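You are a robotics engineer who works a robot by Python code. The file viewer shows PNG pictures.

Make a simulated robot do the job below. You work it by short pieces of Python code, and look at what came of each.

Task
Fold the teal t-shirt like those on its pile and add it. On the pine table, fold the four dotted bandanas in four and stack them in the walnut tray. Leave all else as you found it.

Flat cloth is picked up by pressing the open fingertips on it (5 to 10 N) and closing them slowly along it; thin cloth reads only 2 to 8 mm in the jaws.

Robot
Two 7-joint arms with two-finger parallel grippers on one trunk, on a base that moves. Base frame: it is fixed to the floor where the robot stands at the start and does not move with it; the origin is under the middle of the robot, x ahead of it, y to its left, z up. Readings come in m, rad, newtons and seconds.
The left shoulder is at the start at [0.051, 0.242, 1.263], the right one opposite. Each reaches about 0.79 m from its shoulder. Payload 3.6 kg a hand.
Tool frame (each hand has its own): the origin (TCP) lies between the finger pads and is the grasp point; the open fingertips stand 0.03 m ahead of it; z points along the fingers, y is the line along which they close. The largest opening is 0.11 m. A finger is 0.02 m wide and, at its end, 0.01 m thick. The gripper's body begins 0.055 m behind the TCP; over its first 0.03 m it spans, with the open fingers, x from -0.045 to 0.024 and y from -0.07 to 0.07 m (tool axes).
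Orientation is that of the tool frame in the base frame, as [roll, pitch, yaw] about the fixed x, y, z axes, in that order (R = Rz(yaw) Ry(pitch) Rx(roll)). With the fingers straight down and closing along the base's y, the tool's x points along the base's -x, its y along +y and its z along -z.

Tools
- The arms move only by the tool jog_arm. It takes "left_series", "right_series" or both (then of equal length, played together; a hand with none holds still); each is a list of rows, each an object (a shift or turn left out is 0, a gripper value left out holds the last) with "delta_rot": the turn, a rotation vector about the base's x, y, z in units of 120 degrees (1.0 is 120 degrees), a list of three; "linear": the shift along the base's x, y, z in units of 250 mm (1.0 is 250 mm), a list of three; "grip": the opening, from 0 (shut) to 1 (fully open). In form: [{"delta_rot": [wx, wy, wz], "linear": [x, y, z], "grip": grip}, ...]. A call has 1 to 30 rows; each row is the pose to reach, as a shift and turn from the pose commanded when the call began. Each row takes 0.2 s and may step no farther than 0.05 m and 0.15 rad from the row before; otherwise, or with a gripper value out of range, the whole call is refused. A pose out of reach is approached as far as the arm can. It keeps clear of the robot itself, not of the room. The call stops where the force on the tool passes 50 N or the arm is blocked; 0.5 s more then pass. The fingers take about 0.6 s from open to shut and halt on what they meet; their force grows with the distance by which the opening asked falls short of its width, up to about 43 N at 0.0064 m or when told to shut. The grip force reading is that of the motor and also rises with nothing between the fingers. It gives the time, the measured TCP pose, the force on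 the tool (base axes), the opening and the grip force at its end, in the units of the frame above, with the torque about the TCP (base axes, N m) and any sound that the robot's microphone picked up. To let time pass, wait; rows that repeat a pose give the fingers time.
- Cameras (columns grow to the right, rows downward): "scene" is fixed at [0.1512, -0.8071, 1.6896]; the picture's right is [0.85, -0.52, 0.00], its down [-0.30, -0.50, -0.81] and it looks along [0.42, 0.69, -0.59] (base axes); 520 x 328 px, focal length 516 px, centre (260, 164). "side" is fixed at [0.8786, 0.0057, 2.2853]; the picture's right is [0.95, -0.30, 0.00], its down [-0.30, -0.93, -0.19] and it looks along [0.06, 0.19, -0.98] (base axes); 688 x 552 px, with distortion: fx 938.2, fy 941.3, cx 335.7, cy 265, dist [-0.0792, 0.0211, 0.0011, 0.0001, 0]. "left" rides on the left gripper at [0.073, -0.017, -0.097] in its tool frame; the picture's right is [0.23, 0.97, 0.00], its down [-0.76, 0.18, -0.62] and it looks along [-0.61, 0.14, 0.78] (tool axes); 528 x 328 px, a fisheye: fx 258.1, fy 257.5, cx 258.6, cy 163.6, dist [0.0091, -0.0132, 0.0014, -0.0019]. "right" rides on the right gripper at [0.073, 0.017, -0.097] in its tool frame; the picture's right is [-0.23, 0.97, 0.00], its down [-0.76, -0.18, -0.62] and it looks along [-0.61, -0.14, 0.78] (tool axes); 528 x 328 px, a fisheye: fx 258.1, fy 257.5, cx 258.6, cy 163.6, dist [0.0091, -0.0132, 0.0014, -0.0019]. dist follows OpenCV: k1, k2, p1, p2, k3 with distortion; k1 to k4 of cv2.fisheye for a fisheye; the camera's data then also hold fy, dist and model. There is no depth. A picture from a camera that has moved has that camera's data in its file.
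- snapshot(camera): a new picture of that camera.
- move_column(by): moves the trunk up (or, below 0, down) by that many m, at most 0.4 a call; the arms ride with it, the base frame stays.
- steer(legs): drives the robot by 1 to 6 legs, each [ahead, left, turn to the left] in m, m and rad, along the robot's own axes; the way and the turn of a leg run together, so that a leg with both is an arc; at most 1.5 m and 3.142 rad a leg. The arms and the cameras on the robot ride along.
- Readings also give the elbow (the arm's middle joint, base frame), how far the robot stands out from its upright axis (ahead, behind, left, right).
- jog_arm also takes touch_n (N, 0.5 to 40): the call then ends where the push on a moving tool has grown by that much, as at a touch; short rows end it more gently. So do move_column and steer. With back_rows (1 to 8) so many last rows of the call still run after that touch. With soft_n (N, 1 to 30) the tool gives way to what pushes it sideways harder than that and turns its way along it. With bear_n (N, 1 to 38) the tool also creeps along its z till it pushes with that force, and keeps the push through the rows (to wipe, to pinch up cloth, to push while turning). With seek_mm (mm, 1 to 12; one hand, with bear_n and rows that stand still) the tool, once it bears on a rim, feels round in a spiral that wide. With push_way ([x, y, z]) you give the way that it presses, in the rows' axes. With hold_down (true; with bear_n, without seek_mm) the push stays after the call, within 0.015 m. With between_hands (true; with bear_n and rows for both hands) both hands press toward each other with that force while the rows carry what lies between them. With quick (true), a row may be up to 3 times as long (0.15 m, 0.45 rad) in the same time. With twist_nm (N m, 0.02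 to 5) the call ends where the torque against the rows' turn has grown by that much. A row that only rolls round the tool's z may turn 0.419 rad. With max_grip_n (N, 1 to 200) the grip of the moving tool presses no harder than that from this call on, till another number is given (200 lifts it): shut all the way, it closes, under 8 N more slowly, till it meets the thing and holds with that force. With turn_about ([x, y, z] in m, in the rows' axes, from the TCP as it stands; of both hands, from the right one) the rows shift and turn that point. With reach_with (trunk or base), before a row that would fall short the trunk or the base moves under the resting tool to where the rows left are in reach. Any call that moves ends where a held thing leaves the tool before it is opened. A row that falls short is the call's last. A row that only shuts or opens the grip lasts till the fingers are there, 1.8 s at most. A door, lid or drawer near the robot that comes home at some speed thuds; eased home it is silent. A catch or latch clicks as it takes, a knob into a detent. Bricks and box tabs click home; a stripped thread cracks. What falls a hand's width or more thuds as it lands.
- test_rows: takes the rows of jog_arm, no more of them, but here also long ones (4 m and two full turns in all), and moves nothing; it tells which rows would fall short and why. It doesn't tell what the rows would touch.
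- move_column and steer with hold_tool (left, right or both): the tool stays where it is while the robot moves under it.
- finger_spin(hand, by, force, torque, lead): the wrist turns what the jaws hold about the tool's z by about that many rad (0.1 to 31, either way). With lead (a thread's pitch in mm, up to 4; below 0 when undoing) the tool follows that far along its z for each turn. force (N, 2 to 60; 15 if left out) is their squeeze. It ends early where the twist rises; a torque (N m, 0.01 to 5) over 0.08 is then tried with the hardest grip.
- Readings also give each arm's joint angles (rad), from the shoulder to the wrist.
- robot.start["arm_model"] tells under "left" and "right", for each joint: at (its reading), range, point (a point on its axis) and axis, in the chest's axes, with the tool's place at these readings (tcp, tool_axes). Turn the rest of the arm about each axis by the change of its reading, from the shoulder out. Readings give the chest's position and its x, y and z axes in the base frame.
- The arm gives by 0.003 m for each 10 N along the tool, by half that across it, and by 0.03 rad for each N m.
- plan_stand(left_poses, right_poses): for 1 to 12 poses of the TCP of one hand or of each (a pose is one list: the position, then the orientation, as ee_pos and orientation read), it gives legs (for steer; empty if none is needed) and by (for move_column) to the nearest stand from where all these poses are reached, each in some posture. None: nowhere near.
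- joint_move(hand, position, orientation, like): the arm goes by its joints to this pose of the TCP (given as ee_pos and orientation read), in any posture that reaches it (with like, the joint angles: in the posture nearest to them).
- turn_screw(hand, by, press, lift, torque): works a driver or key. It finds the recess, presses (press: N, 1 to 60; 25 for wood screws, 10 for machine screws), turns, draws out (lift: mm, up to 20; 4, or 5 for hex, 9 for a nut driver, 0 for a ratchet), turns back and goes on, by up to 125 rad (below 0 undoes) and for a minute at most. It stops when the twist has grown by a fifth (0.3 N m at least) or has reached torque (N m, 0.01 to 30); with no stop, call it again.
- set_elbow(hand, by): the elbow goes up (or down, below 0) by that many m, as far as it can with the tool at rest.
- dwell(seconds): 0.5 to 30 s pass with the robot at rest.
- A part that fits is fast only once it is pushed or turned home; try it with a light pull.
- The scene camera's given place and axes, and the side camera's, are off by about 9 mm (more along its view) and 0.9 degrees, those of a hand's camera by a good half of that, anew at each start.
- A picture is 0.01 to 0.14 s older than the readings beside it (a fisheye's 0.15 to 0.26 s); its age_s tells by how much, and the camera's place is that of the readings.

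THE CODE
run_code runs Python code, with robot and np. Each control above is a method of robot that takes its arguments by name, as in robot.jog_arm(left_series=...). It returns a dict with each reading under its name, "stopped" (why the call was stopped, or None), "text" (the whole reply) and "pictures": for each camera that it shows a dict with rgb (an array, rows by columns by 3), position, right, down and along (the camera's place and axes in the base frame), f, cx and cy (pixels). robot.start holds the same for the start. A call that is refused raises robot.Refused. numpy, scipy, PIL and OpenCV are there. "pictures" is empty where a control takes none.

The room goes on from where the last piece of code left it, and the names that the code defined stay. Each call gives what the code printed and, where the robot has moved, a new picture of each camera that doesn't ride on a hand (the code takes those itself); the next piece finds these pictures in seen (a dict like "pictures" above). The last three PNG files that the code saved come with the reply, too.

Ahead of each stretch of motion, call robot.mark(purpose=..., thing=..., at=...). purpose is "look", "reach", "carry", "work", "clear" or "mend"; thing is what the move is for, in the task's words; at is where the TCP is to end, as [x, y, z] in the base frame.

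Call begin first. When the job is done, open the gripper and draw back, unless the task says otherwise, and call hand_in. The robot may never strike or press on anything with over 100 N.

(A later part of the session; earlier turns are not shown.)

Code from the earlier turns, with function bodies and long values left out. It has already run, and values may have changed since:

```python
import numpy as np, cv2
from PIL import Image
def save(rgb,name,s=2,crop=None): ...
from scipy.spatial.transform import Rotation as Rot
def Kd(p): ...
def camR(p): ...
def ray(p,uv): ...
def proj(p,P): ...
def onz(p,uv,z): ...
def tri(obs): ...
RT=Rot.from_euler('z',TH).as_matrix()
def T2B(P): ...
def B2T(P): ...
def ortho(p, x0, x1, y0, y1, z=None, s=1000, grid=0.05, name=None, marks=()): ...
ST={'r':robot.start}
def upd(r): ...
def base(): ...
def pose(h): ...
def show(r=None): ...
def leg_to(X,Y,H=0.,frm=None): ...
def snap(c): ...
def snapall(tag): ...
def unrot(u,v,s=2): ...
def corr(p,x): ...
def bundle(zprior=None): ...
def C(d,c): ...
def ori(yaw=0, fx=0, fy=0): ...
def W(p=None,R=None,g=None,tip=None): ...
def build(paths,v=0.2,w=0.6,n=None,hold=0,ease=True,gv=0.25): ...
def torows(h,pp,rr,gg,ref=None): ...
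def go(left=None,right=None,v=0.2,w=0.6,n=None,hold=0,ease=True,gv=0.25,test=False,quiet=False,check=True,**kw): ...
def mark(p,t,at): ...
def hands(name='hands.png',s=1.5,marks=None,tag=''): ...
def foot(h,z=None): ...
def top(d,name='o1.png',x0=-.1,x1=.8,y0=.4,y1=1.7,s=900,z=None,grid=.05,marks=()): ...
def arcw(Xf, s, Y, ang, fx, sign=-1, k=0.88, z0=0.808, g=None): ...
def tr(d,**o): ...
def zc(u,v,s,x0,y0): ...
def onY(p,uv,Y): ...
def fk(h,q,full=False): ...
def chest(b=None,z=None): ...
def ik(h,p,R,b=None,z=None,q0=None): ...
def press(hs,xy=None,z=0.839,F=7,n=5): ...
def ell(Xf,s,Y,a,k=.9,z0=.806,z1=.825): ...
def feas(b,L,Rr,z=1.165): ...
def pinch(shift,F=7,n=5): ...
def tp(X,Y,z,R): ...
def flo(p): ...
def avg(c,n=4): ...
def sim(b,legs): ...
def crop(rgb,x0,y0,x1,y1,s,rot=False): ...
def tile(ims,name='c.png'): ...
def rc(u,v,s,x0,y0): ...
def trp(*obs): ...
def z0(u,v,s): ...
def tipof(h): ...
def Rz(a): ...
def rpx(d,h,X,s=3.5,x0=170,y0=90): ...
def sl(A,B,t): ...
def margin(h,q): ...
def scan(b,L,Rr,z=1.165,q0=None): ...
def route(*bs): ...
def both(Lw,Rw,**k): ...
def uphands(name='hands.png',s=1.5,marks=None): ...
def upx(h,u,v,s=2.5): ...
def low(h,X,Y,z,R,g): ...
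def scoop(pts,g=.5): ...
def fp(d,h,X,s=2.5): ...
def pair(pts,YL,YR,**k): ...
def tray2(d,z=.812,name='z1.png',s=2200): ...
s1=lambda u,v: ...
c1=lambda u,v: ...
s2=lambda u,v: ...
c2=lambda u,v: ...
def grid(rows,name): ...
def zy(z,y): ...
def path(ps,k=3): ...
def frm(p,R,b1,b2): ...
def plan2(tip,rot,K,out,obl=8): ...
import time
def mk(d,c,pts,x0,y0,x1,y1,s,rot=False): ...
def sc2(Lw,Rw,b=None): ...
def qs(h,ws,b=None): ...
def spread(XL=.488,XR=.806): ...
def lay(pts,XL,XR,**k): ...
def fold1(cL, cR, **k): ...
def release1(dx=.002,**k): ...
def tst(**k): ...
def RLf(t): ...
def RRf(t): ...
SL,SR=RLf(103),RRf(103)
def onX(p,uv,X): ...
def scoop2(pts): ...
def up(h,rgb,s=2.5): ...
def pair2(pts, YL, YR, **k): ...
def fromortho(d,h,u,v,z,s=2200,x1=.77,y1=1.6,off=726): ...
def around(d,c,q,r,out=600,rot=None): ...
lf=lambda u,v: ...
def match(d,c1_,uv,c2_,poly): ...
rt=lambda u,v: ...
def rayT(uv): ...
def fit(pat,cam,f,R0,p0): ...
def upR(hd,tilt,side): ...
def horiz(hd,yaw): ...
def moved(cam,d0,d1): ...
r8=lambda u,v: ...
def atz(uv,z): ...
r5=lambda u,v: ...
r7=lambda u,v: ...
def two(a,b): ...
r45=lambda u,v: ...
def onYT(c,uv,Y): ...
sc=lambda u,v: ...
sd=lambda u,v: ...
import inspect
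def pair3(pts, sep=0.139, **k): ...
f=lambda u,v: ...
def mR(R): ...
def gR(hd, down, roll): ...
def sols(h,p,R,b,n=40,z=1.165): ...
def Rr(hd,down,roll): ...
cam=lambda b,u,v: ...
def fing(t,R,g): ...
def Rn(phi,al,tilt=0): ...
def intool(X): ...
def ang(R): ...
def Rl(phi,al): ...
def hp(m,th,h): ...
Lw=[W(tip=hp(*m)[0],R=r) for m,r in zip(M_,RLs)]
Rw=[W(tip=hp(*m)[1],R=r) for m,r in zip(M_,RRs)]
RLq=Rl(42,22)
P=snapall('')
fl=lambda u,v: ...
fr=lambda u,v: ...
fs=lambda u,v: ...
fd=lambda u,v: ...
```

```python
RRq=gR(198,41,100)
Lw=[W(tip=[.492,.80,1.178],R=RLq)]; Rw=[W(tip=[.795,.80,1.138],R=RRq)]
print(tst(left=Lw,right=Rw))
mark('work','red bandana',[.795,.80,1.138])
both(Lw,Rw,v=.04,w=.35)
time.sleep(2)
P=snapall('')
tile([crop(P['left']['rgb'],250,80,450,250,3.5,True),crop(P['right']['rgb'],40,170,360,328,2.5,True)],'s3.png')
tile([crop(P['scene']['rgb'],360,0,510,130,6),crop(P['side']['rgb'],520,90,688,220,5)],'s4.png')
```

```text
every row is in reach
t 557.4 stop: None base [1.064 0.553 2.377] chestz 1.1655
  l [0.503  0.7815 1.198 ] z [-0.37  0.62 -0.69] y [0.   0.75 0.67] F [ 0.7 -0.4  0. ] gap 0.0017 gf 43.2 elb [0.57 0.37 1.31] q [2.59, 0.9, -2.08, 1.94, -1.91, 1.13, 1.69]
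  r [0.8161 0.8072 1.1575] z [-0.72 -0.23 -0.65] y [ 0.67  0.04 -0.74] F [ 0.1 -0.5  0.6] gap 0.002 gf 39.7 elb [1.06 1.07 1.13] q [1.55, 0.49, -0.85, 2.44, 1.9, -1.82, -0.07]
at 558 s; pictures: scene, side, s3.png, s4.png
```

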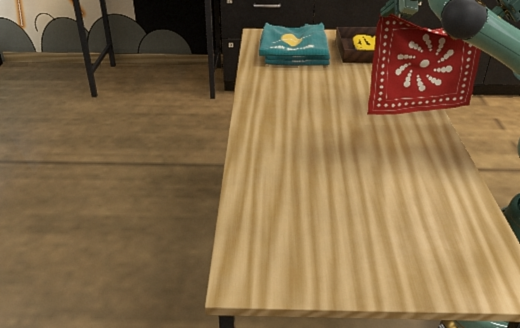

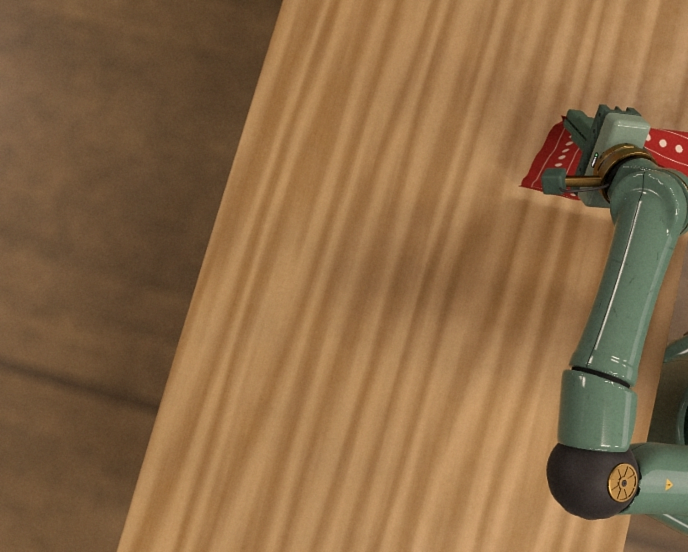

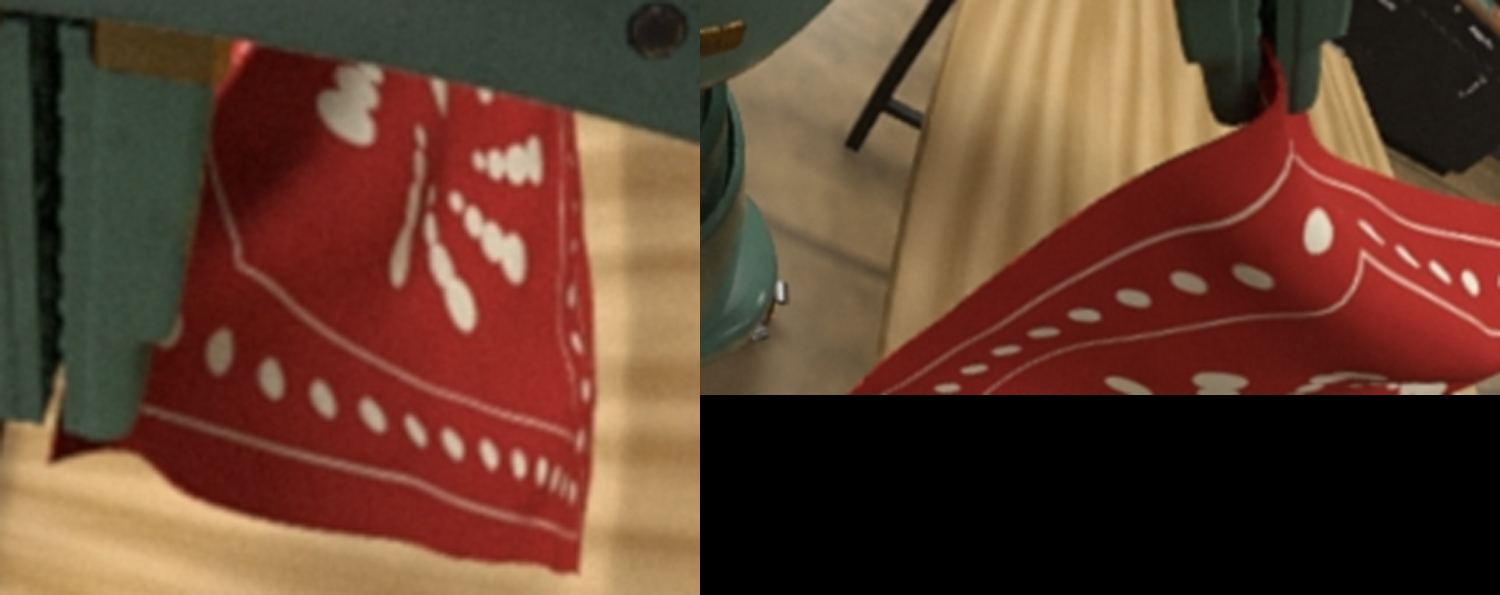

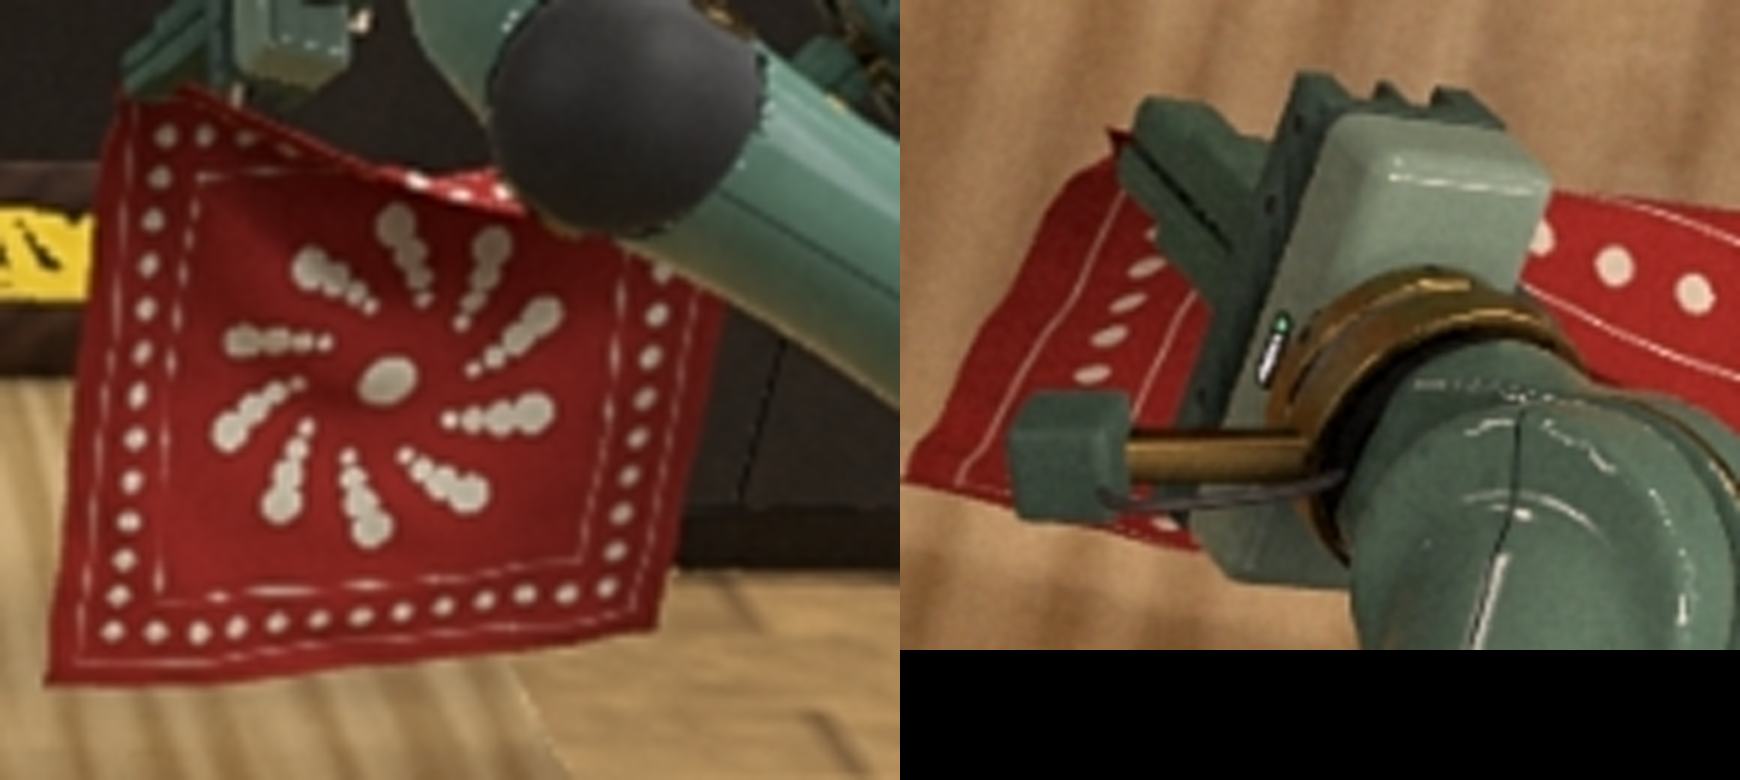

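```python
tr(P,left=fl(578,573),scene=fs(46,685),side=fd(903,482))
for Y in(.81,.83,.85,.87): print(Y,onYT(C(P,'scene'),fs(657,628),Y),onYT(C(P,'scene'),fs(350,672),Y))
print(tr(P,right=fr(1133,297),scene=fs(660,272)))
print(tr(P,right=fr(1084,315),scene=fs(660,272)))
print(tr(P,right=fr(1084,315),scene=fs(657,313)))
print(tr(P,right=fr(1043,332),scene=fs(657,313)))
print(tr(P,right=fr(948,387),scene=fs(644,398)))
print(tr(P,right=fr(948,387),scene=fs(637,437)))
```

```text
[0.492 0.812 0.827] [array([0.3, 1.5]), array([-0.3, -0.1]), array([-1.1,  0.6])]
0.81 [0.829 0.81  0.869] [0.663 0.81  0.838]
0.83 [0.838 0.83  0.858] [0.67  0.83  0.827]
0.85 [0.847 0.85  0.847] [0.676 0.85  0.816]
0.87 [0.856 0.87  0.837] [0.683 0.87  0.805]
[0.786 0.824 1.072] [array([1.2, 0.7]), array([-0.3, -0.2])]
[0.78625906 0.8242775  1.07231145]
[0.794 0.832 1.067] [array([-4.7, -2.7]), array([1. , 0.5])]
[0.79421619 0.83229319 1.06696419]
[0.789 0.822 1.051] [array([1.5, 0.9]), array([-0.4, -0.2])]
[0.78877738 0.82205151 1.05054059]
[0.796 0.83  1.046] [array([-3. , -1.8]), array([0.7, 0.3])]
[0.79603803 0.83001027 1.04556523]
[0.804 0.837 0.994] [array([-3.1, -2.1]), array([0.9, 0.3])]
[0.80425582 0.83729082 0.99360233]
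[0.8   0.83  0.975] [array([-0.3, -0.2]), array([0.1, 0. ])]
[0.79991636 0.83017001 0.97487391]
at 558 s; pictures: none, as the robot has not moved
```

```python
def lay2(pts,XL=.492,XR=.796,**k):
    # Y,z,dY,dz,Rleft,Rright
    return both([W(tip=[XL,q[0],q[1]],R=q[4]) for q in pts],[W(tip=[XR,q[0]+q[2],q[1]+q[3]],R=q[5]) for q in pts],**k)
pts=[(.806,1.152,-.008,-.057,RLq,RRq),(.83,1.133,-.014,-.057,RLq,RRq),(.89,1.105,-.016,-.055,RLq,RRq),(.95,1.06,-.016,-.052,RLq,RRq)]
lay2(pts,test=True)
mark('work','red bandana',[.492,.95,1.06])
lay2(pts,v=.1)
P=hands('h20.png'); top(P,'o20.png',.4,.9,.7,1.25,s=1500)
Image.fromarray(crop(P['scene']['rgb'],330,20,520,150,5)).save('sc12.png')
```

```text
7 rows: every row is in reach
t 560.8 stop: None base [1.064 0.553 2.377] chestz 1.1655
  l [0.5041 0.9308 1.081 ] z [-0.37  0.63 -0.68] y [0.   0.74 0.68] F [ 0.7 -0.9  0.4] gap 0.0017 gf 42.6 elb [0.56 0.53 1.27] q [2.18, 0.49, -2.06, 1.58, -2.13, 0.89, 2.02]
  r [0.8177 0.9405 1.0272] z [-0.71 -0.23 -0.66] y [ 0.67  0.02 -0.74] F [-0.  -0.4  0.7] gap 0.002 gf 39.8 elb [1.19 1.05 1.  ] q [0.9, 0.78, -0.61, 2.3, 1.69, -1.53, -0.87]
at 561 s; pictures: scene, side, h20.png, o20.png, sc12.png
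```

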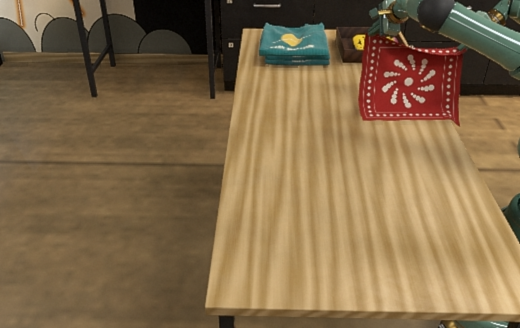

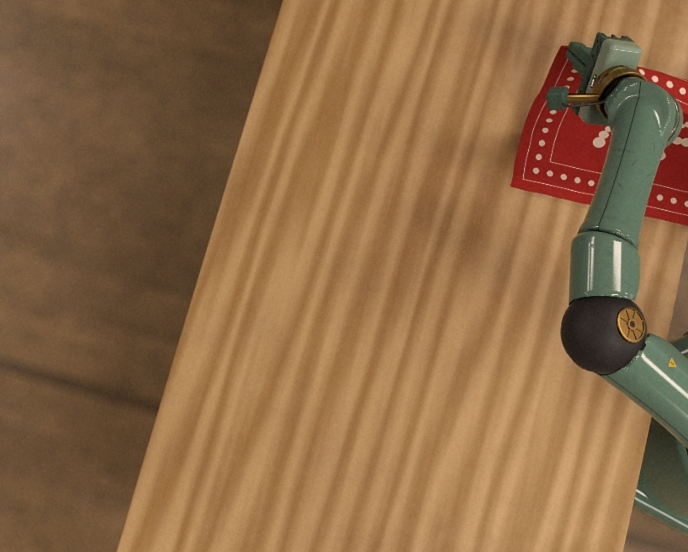

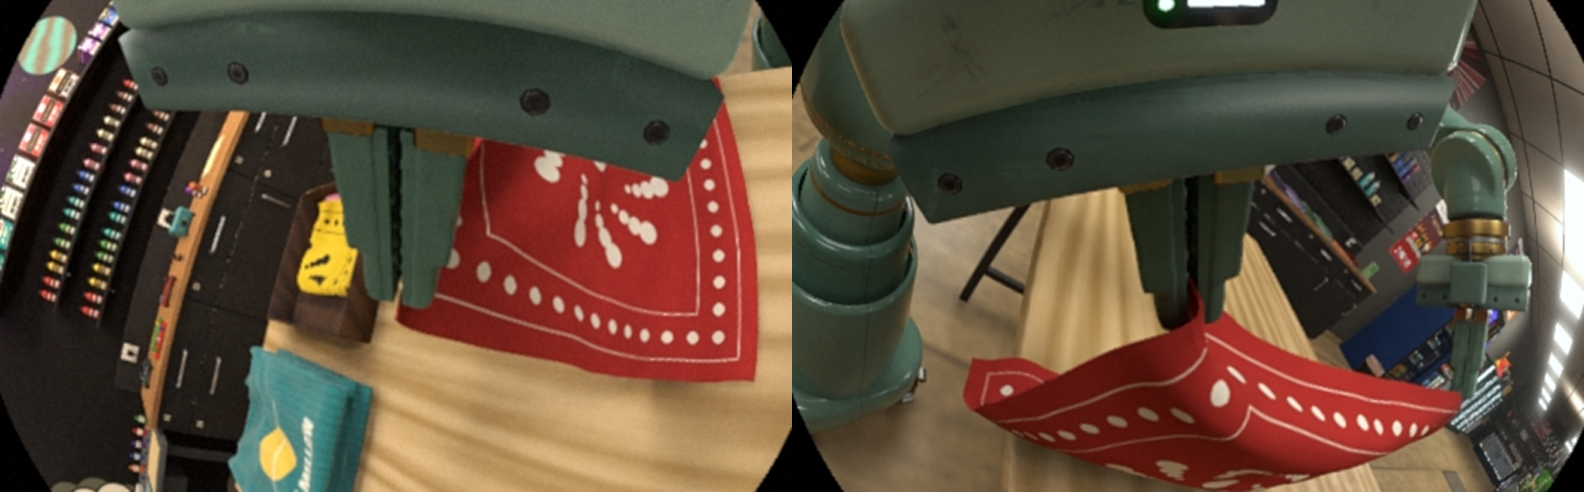

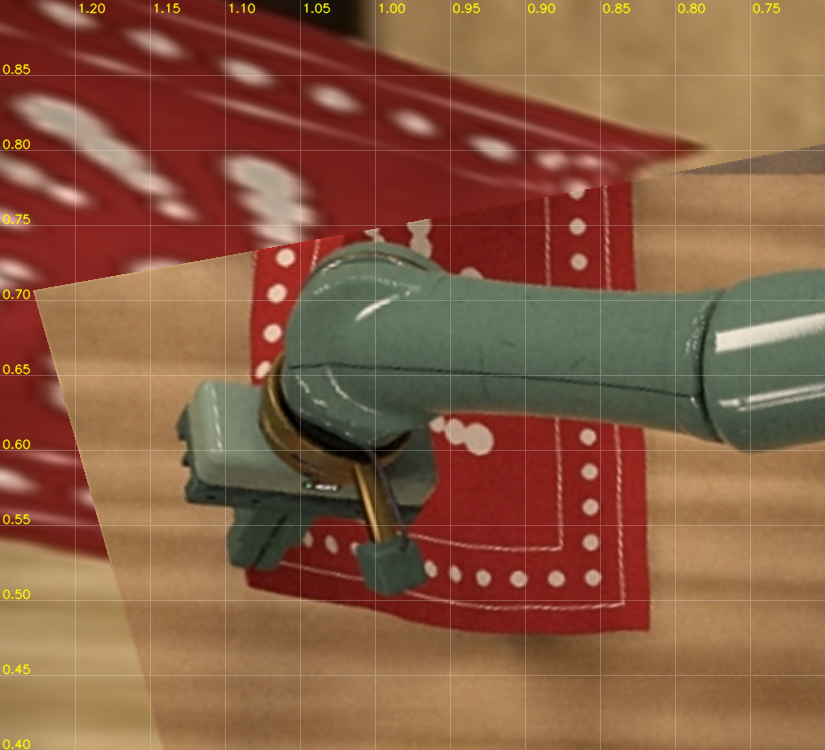

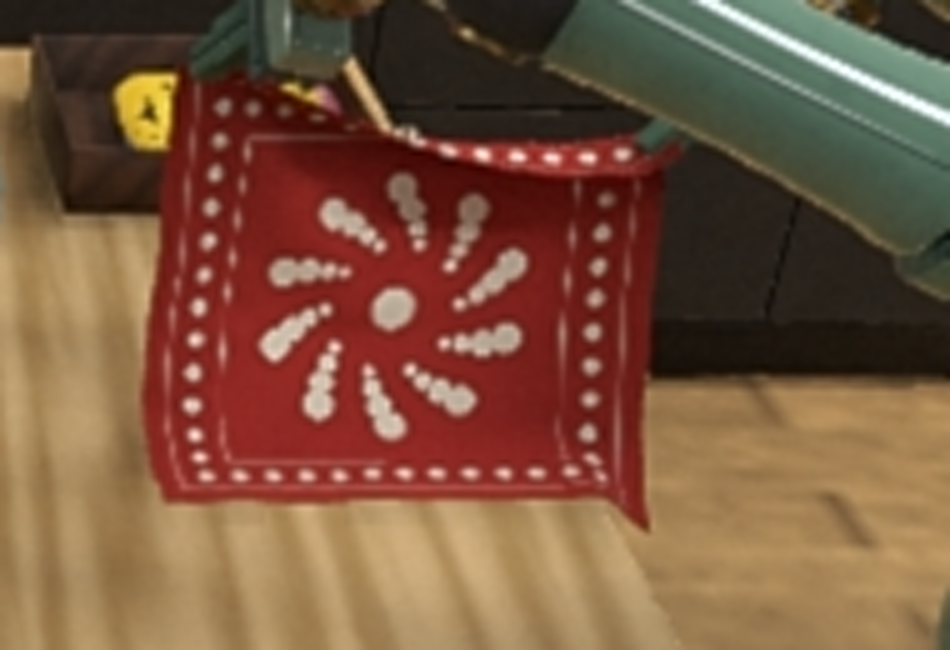

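```python
Lw=[W(tip=[.489,1.01,.987],R=RLq),W(tip=[.487,1.04,.947],R=Rl(42,24))]
Rw=[W(tip=[.792,1.0,.936],R=RRq),W(tip=[.792,1.033,.897],R=RRq)]
Lw2=[W(tip=[.488,.965,.958],R=RLq),W(tip=[.491,.90,.897],R=Rl(42,17)),W(tip=[.493,.86,.857],R=Rl(43,13)),W(tip=[.494,.836,.83],R=Rl(44,10))]
Rw2=[W(tip=[.793,.965,.908],R=RRq),W(tip=[.796,.908,.855],R=gR(198,37,96)),W(tip=[.80,.877,.832],R=gR(198,32,90)),W(tip=[.802,.858,.824],R=gR(198,28,86))]
t=tst(left=Lw+Lw2,right=Rw+Rw2); print(t,[round(float(np.linalg.norm(np.subtract(a['tip'],c['tip']))),3) for a,c in zip(Lw+Lw2,Rw+Rw2)])
if 'every' in t:
    mark('work','red bandana',[.494,.836,.83])
    both(Lw,Rw,v=.11,quiet=True)
    Q=hands('h21.png'); top(Q,'o21.png',.4,.9,.7,1.25,s=1500)
    both(Lw2,Rw2,v=.1)
    P=hands('h22.png'); top(P,'o22.png',.4,.9,.7,1.25,s=1500)
```

```text
every row is in reach [0.307, 0.309, 0.309, 0.308, 0.308, 0.309]
t 566.9 stop: None base [1.064 0.553 2.377] chestz 1.1645
  l [0.4988 0.8157 0.8523] z [-0.17  0.69 -0.71] y [-0.    0.72  0.7 ] F [ 0.4 -0.5  0.4] gap 0.0017 gf 43.2 elb [0.53 0.43 1.13] q [1.67, 0.84, -2.05, 1.74, -2.57, 0.47, 2.25]
  r [0.8268 0.8659 0.838 ] z [-0.84 -0.28 -0.47] y [ 0.42  0.21 -0.88] F [-0.3 -0.3  0.7] gap 0.002 gf 40.1 elb [1.27 0.92 0.9 ] q [0.17, 0.62, -0.61, 2.18, 1.08, -0.84, -1.82]
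at 567 s; pictures: scene, side, o21.png, h22.png, o22.png
```

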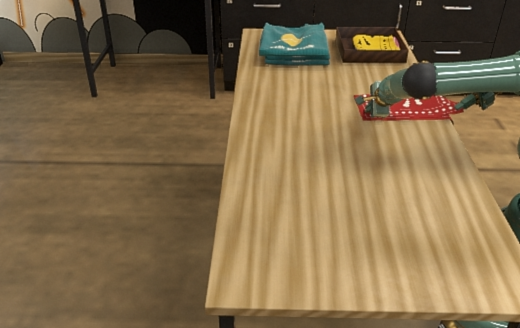

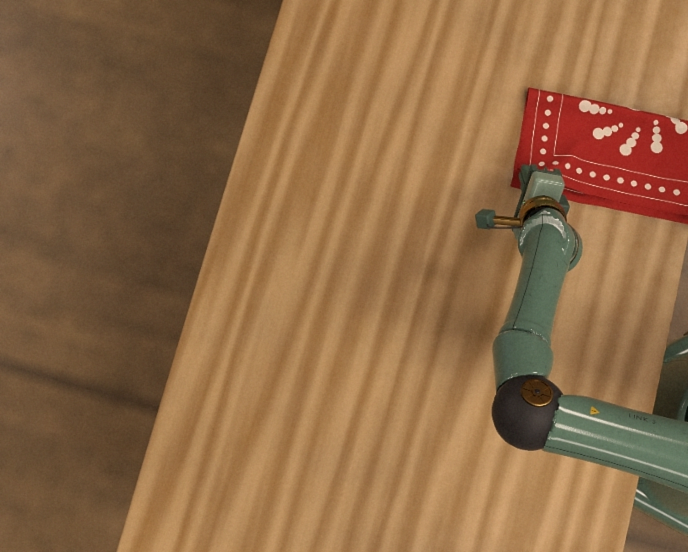

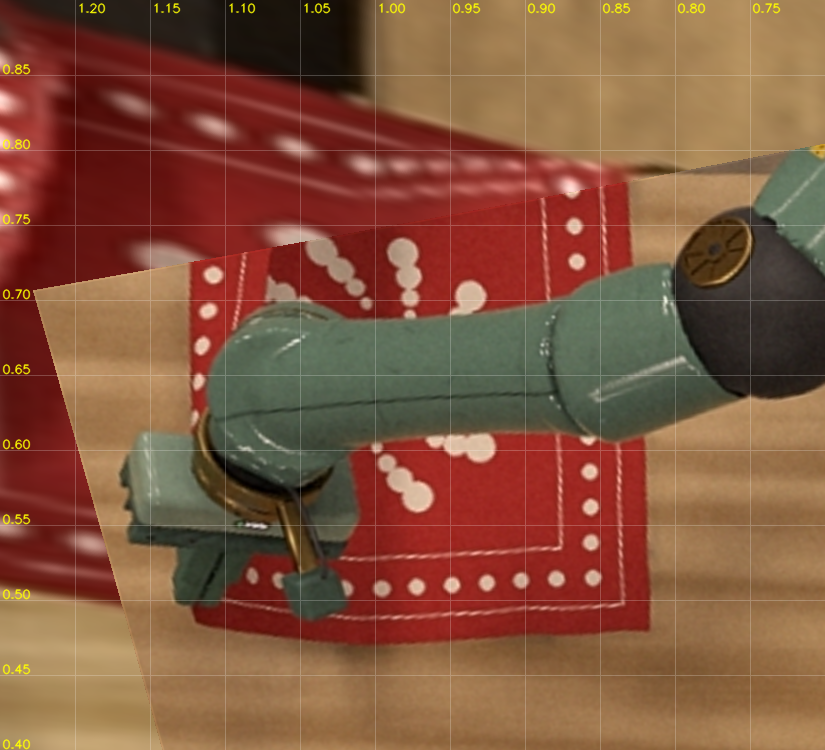

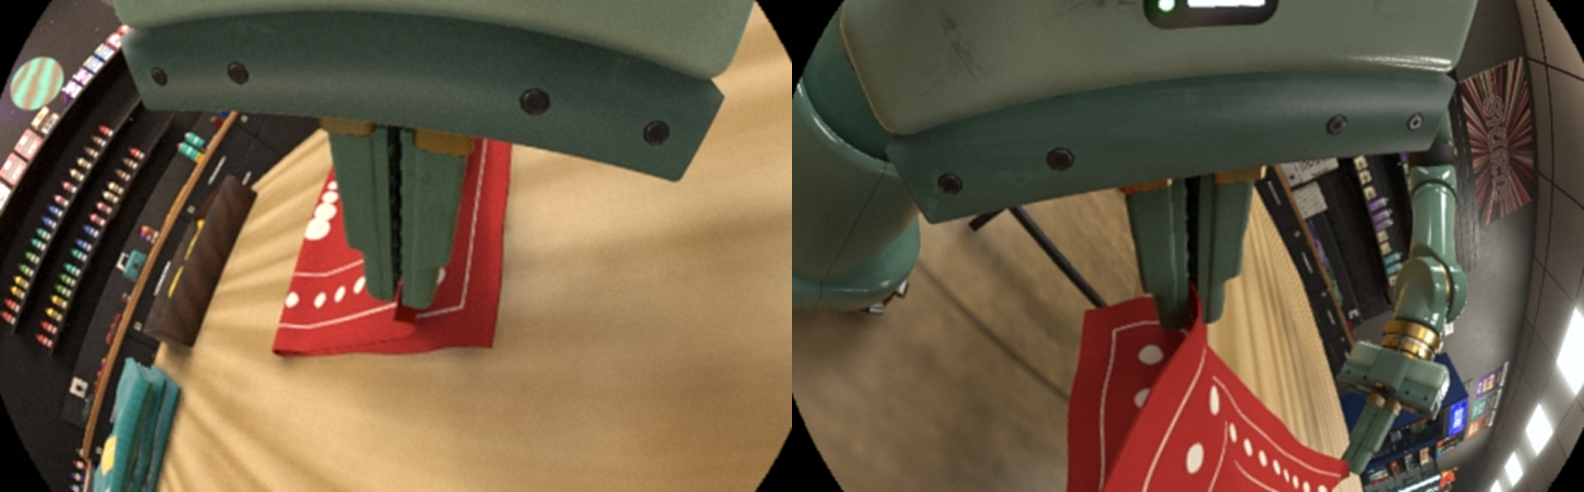

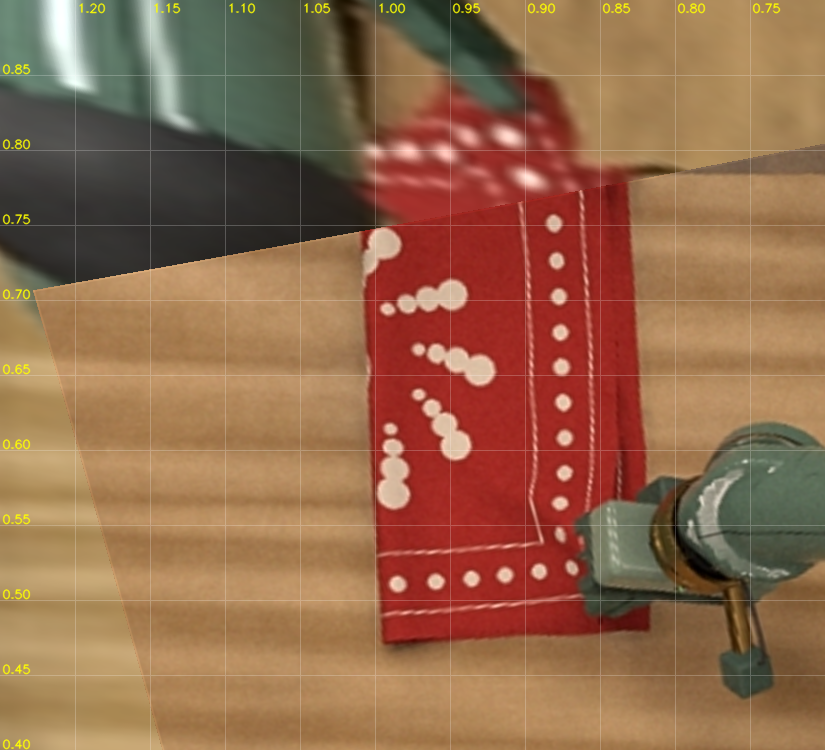

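```python
Lw=[W(tip=[.491,.823,.821],R=Rl(45,9))]; Rw=[W(tip=[.802,.845,.819],R=gR(198,24,86))]
print(tst(left=Lw,right=Rw))
both(Lw,Rw,v=.04)
P=hands('h23.png'); top(P,'o23.png',.4,.9,.7,1.25,s=1500)
```

```text
every row is in reach
t 568.1 stop: None base [1.064 0.553 2.377] chestz 1.1645
  l [0.4961 0.8019 0.8414] z [-0.16  0.7  -0.7 ] y [0.   0.71 0.71] F [ 0.5 -0.6  0.5] gap 0.0017 gf 43.5 elb [0.53 0.42 1.12] q [1.63, 0.88, -2.04, 1.73, -2.58, 0.41, 2.24]
  r [0.8286 0.8535 0.8314] z [-0.87 -0.28 -0.41] y [ 0.37  0.2  -0.91] F [-0.1 -0.1  0.7] gap 0.002 gf 39.6 elb [1.28 0.91 0.9 ] q [0.11, 0.61, -0.63, 2.16, 1.06, -0.71, -1.92]
at 568 s; pictures: scene, side, h23.png, o23.png
```

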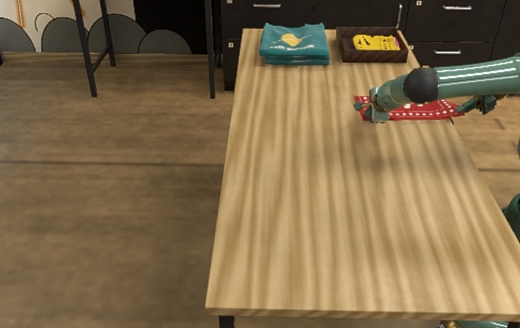

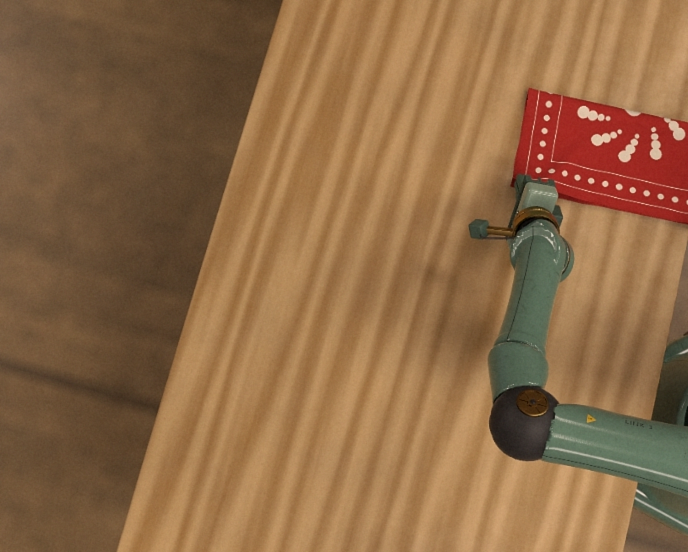

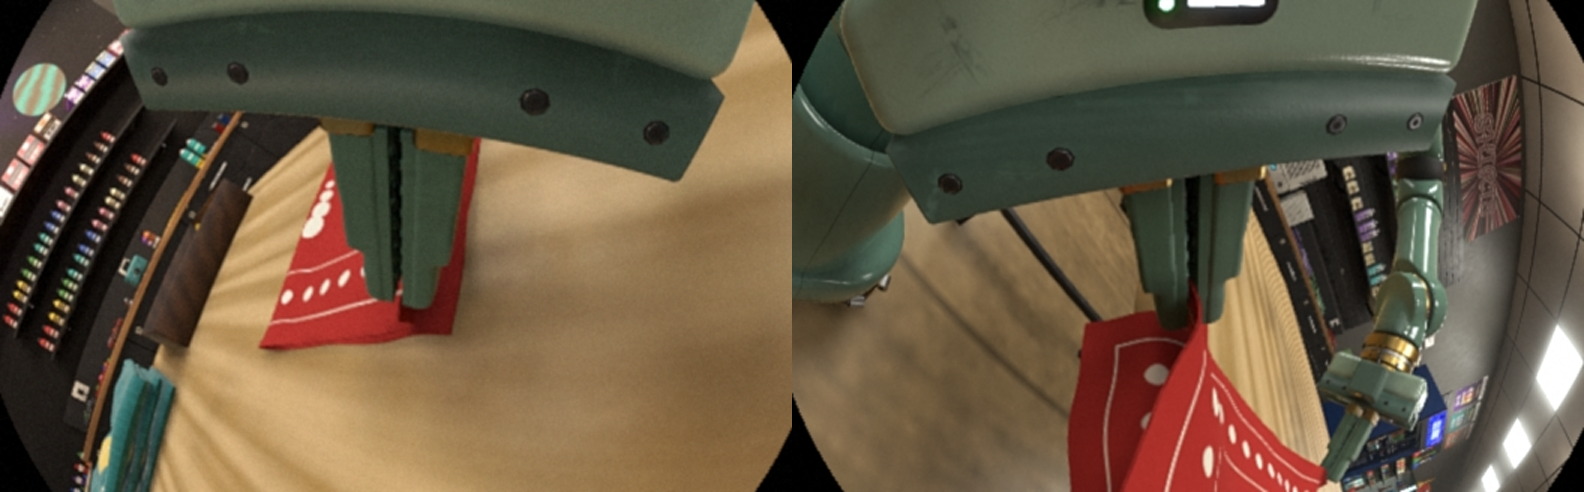

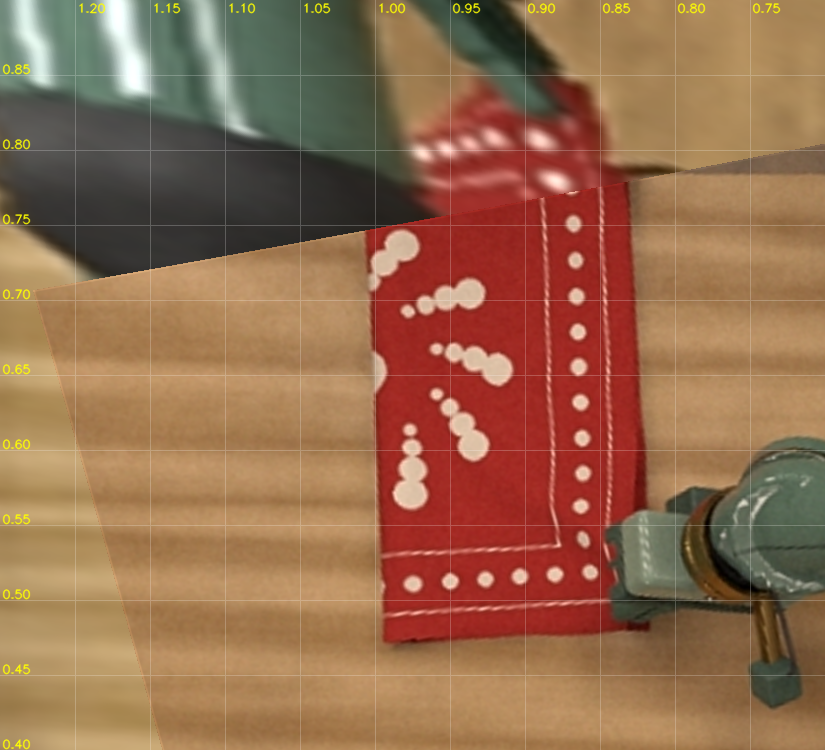

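```python
RL0=pose('left')[1]; RR0=pose('right')[1]
Lw=[W(tip=[.491,.823,.82],R=RL0,g=0),W(tip=[.491,.821,.821],R=RL0,g=.12),W(tip=[.494,.80,.84],R=Rl(43,8),g=.14),W(tip=[.505,.795,.89],R=Rl(36,8),g=.3),W(tip=[.53,.81,.95],R=Rl(26,10),g=.45)]
Rw=[W(tip=[.802,.845,.818],R=RR0,g=0),W(tip=[.805,.845,.818],R=RR0,g=.14),W(tip=[.838,.85,.823],R=RR0,g=.15),W(tip=[.862,.885,.85],R=gR(195,28,88),g=.3),W(tip=[.872,.945,.89],R=gR(188,36,90),g=.45)]
t=tst(left=Lw,right=Rw); print(t)
if 'every' in t:
    mark('clear','red bandana',[.53,.81,.95])
    both(Lw,Rw,v=.09,gv=.08,w=.4)
    P=hands('h24.png'); top(P,'o24.png',.4,.9,.7,1.25,s=1500)
```

```text
every row is in reach
t 571.3 stop: None base [1.064 0.553 2.377] chestz 1.1683
  l [0.5351 0.7973 0.9772] z [-0.18  0.43 -0.89] y [0.   0.9  0.44] F [ 0.4 -0.3  0.2] gap 0.0505 gf 0.1 elb [0.54 0.44 1.25] q [2.14, 0.78, -2.16, 1.92, -2.02, 0.97, 1.78]
  r [0.8958 0.9487 0.9076] z [-0.8  -0.11 -0.58] y [ 0.58  0.08 -0.81] F [-0.  -0.5  0.7] gap 0.0479 gf 0.1 elb [1.33 0.97 0.97] q [0.11, 0.94, -0.33, 2.41, 1.2, -1.0, -1.38]
at 571 s; pictures: scene, side, h24.png, o24.png
```

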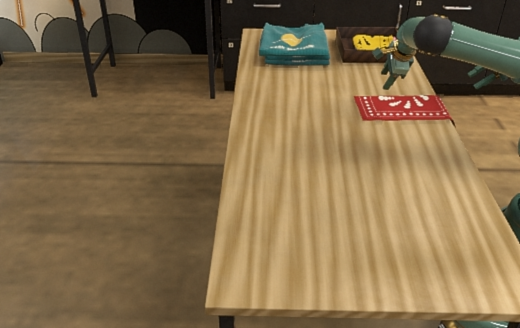

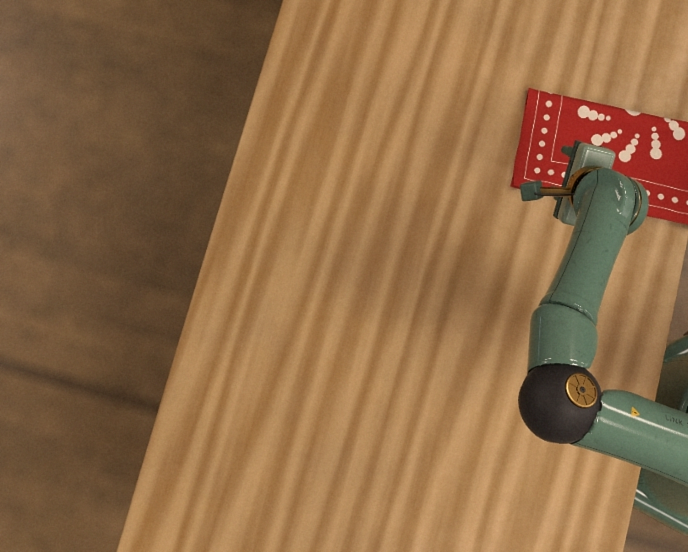

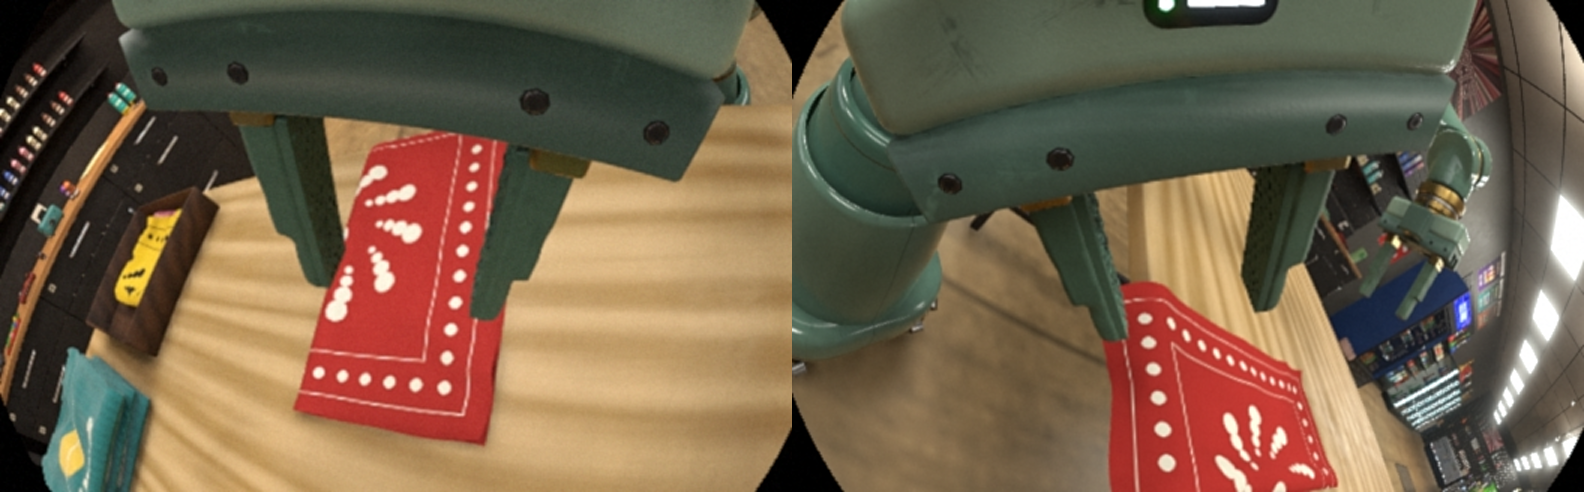

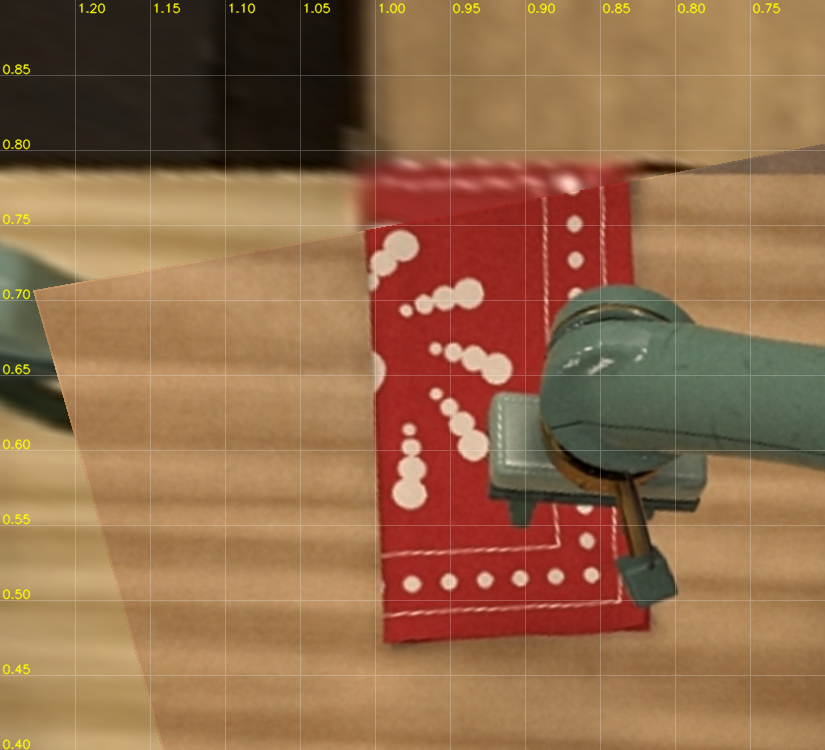

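```python
YL,YR=.849,.995
mark('reach','red bandana',[.82,.77,.95])
upd(robot.steer(legs=route((1.39,.922,180)))); show()
print(tipof('left'),tipof('right'))
p1,R1=tp(.87,YL,.91,RLf(45))
q1,e,er=ik('left',p1,R1,base(),1.165,q0=[1.6,.5,-1.8,2.0,1.07,-1.6,.3]); print(q1.round(2),e,er)
q0=np.array(ST['r']['left_joint angles']); c,Rc=chest(base(),1.165)
for t in np.linspace(0,1,9):
    a,B=fk('left',q0+(q1-q0)*t); p=c+Rc@a; R=Rc@B; print((p+R[:,2]*.03).round(3),R[:,2].round(2))
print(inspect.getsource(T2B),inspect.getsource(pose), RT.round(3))
```

```text
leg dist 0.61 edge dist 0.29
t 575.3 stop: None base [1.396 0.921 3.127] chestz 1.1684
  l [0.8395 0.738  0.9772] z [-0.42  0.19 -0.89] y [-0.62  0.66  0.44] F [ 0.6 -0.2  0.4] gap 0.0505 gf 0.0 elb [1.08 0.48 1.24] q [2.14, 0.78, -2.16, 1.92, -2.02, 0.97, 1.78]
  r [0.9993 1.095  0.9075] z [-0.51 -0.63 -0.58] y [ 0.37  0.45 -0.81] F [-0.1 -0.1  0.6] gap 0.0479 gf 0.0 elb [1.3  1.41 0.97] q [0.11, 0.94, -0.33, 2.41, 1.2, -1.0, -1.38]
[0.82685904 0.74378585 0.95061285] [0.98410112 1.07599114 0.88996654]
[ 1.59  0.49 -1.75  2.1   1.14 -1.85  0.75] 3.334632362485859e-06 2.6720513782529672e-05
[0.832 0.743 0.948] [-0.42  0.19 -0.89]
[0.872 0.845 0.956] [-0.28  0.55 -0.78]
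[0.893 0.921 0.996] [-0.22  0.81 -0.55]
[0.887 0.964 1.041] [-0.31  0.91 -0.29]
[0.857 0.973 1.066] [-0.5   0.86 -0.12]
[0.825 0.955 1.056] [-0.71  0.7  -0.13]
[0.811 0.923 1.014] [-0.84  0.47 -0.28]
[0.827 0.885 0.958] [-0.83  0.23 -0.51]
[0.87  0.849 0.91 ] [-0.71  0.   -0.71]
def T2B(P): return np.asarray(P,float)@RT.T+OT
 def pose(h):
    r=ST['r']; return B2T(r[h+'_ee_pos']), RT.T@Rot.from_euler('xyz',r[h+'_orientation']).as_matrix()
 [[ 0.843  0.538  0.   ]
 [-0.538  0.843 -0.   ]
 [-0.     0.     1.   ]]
at 575 s; pictures: scene, side
```

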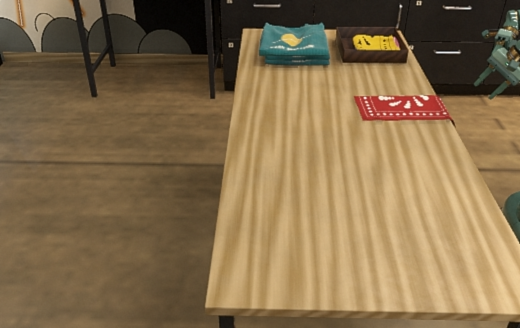

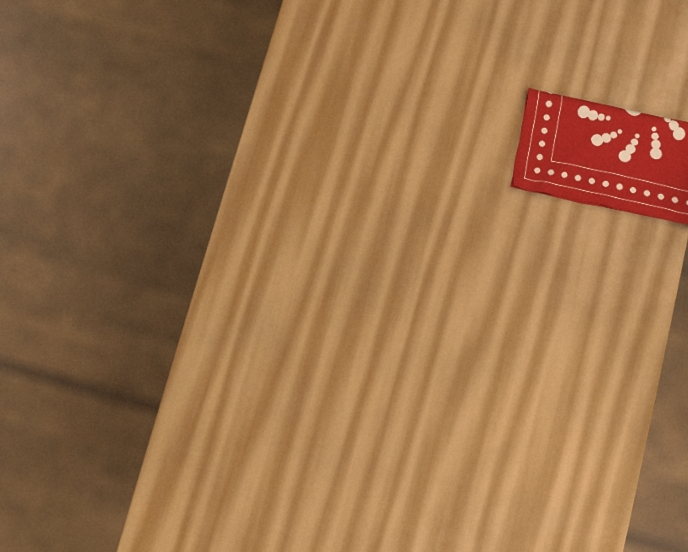

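```python
p1,R1=tp(.87,YL,.89,RLf(55))
q1,e,er=ik('left',p1,R1,base(),1.165,q0=q1)
mark('reach','red bandana',[.85,YL,.78])
upd(robot.joint_move(hand='left',position=T2B(p1).tolist(),orientation=Rot.from_matrix(RT@R1).as_euler('xyz').tolist(),like=q1.tolist())); show()
Lw=[W(tip=[.868,YL,.865],R=RLf(65),g=.6),W(tip=[.865,YL,.82],R=RLf(82),g=.75),low('left',.85,YL,.745,SL,.75)]
Rw=[W(tip=[.90,YR+.01,.88],R=RRf(55),g=.6),W(tip=[.865,YR,.82],R=RRf(82),g=.75),low('right',.85,YR,.745,SR,.75)]
t=tst(left=Lw,right=Rw); print(t)
if 'every' in t:
    both(Lw,Rw,v=.2,w=.7)
    P=uphands('u5.png',s=2.5)
```

```text
t 579.0 stop: None base [1.396 0.921 3.127] chestz 1.1685
  l [0.8949 0.8494 0.9072] z [-0.82  0.   -0.58] y [-0.58  0.    0.82] F [0.8 0.2 0.1] gap 0.0505 gf 0.1 elb [1.03 0.57 1.09] q [1.48, 0.47, -1.84, 2.13, 0.86, -1.94, 0.89]
  r [0.9992 1.0949 0.9074] z [-0.51 -0.63 -0.58] y [ 0.37  0.45 -0.81] F [ 0.1 -0.   0.7] gap 0.0479 gf 0.1 elb [1.3  1.41 0.97] q [0.11, 0.94, -0.33, 2.41, 1.2, -1.0, -1.38]
every row is in reach
t 582.2 stop: None base [1.396 0.921 3.127] chestz 1.1683
  l [0.8882 0.8482 0.7792] z [-0.97 -0.    0.23] y [0.23 0.   0.97] F [ 1.  -0.1  0.7] gap 0.0825 gf 0.0 elb [1.09 0.65 0.95] q [1.01, 0.18, -2.15, 1.26, -0.07, -2.2, 1.51]
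  r [0.8888 0.994  0.7791] z [-0.97 -0.    0.23] y [-0.23 -0.   -0.97] F [-0.3 -0.8  0.4] gap 0.0818 gf 0.0 elb [1.25 1.19 0.86] q [0.32, 0.14, -0.94, 1.25, -1.56, -1.18, 0.91]
at 582 s; pictures: scene, side, u5.png
```

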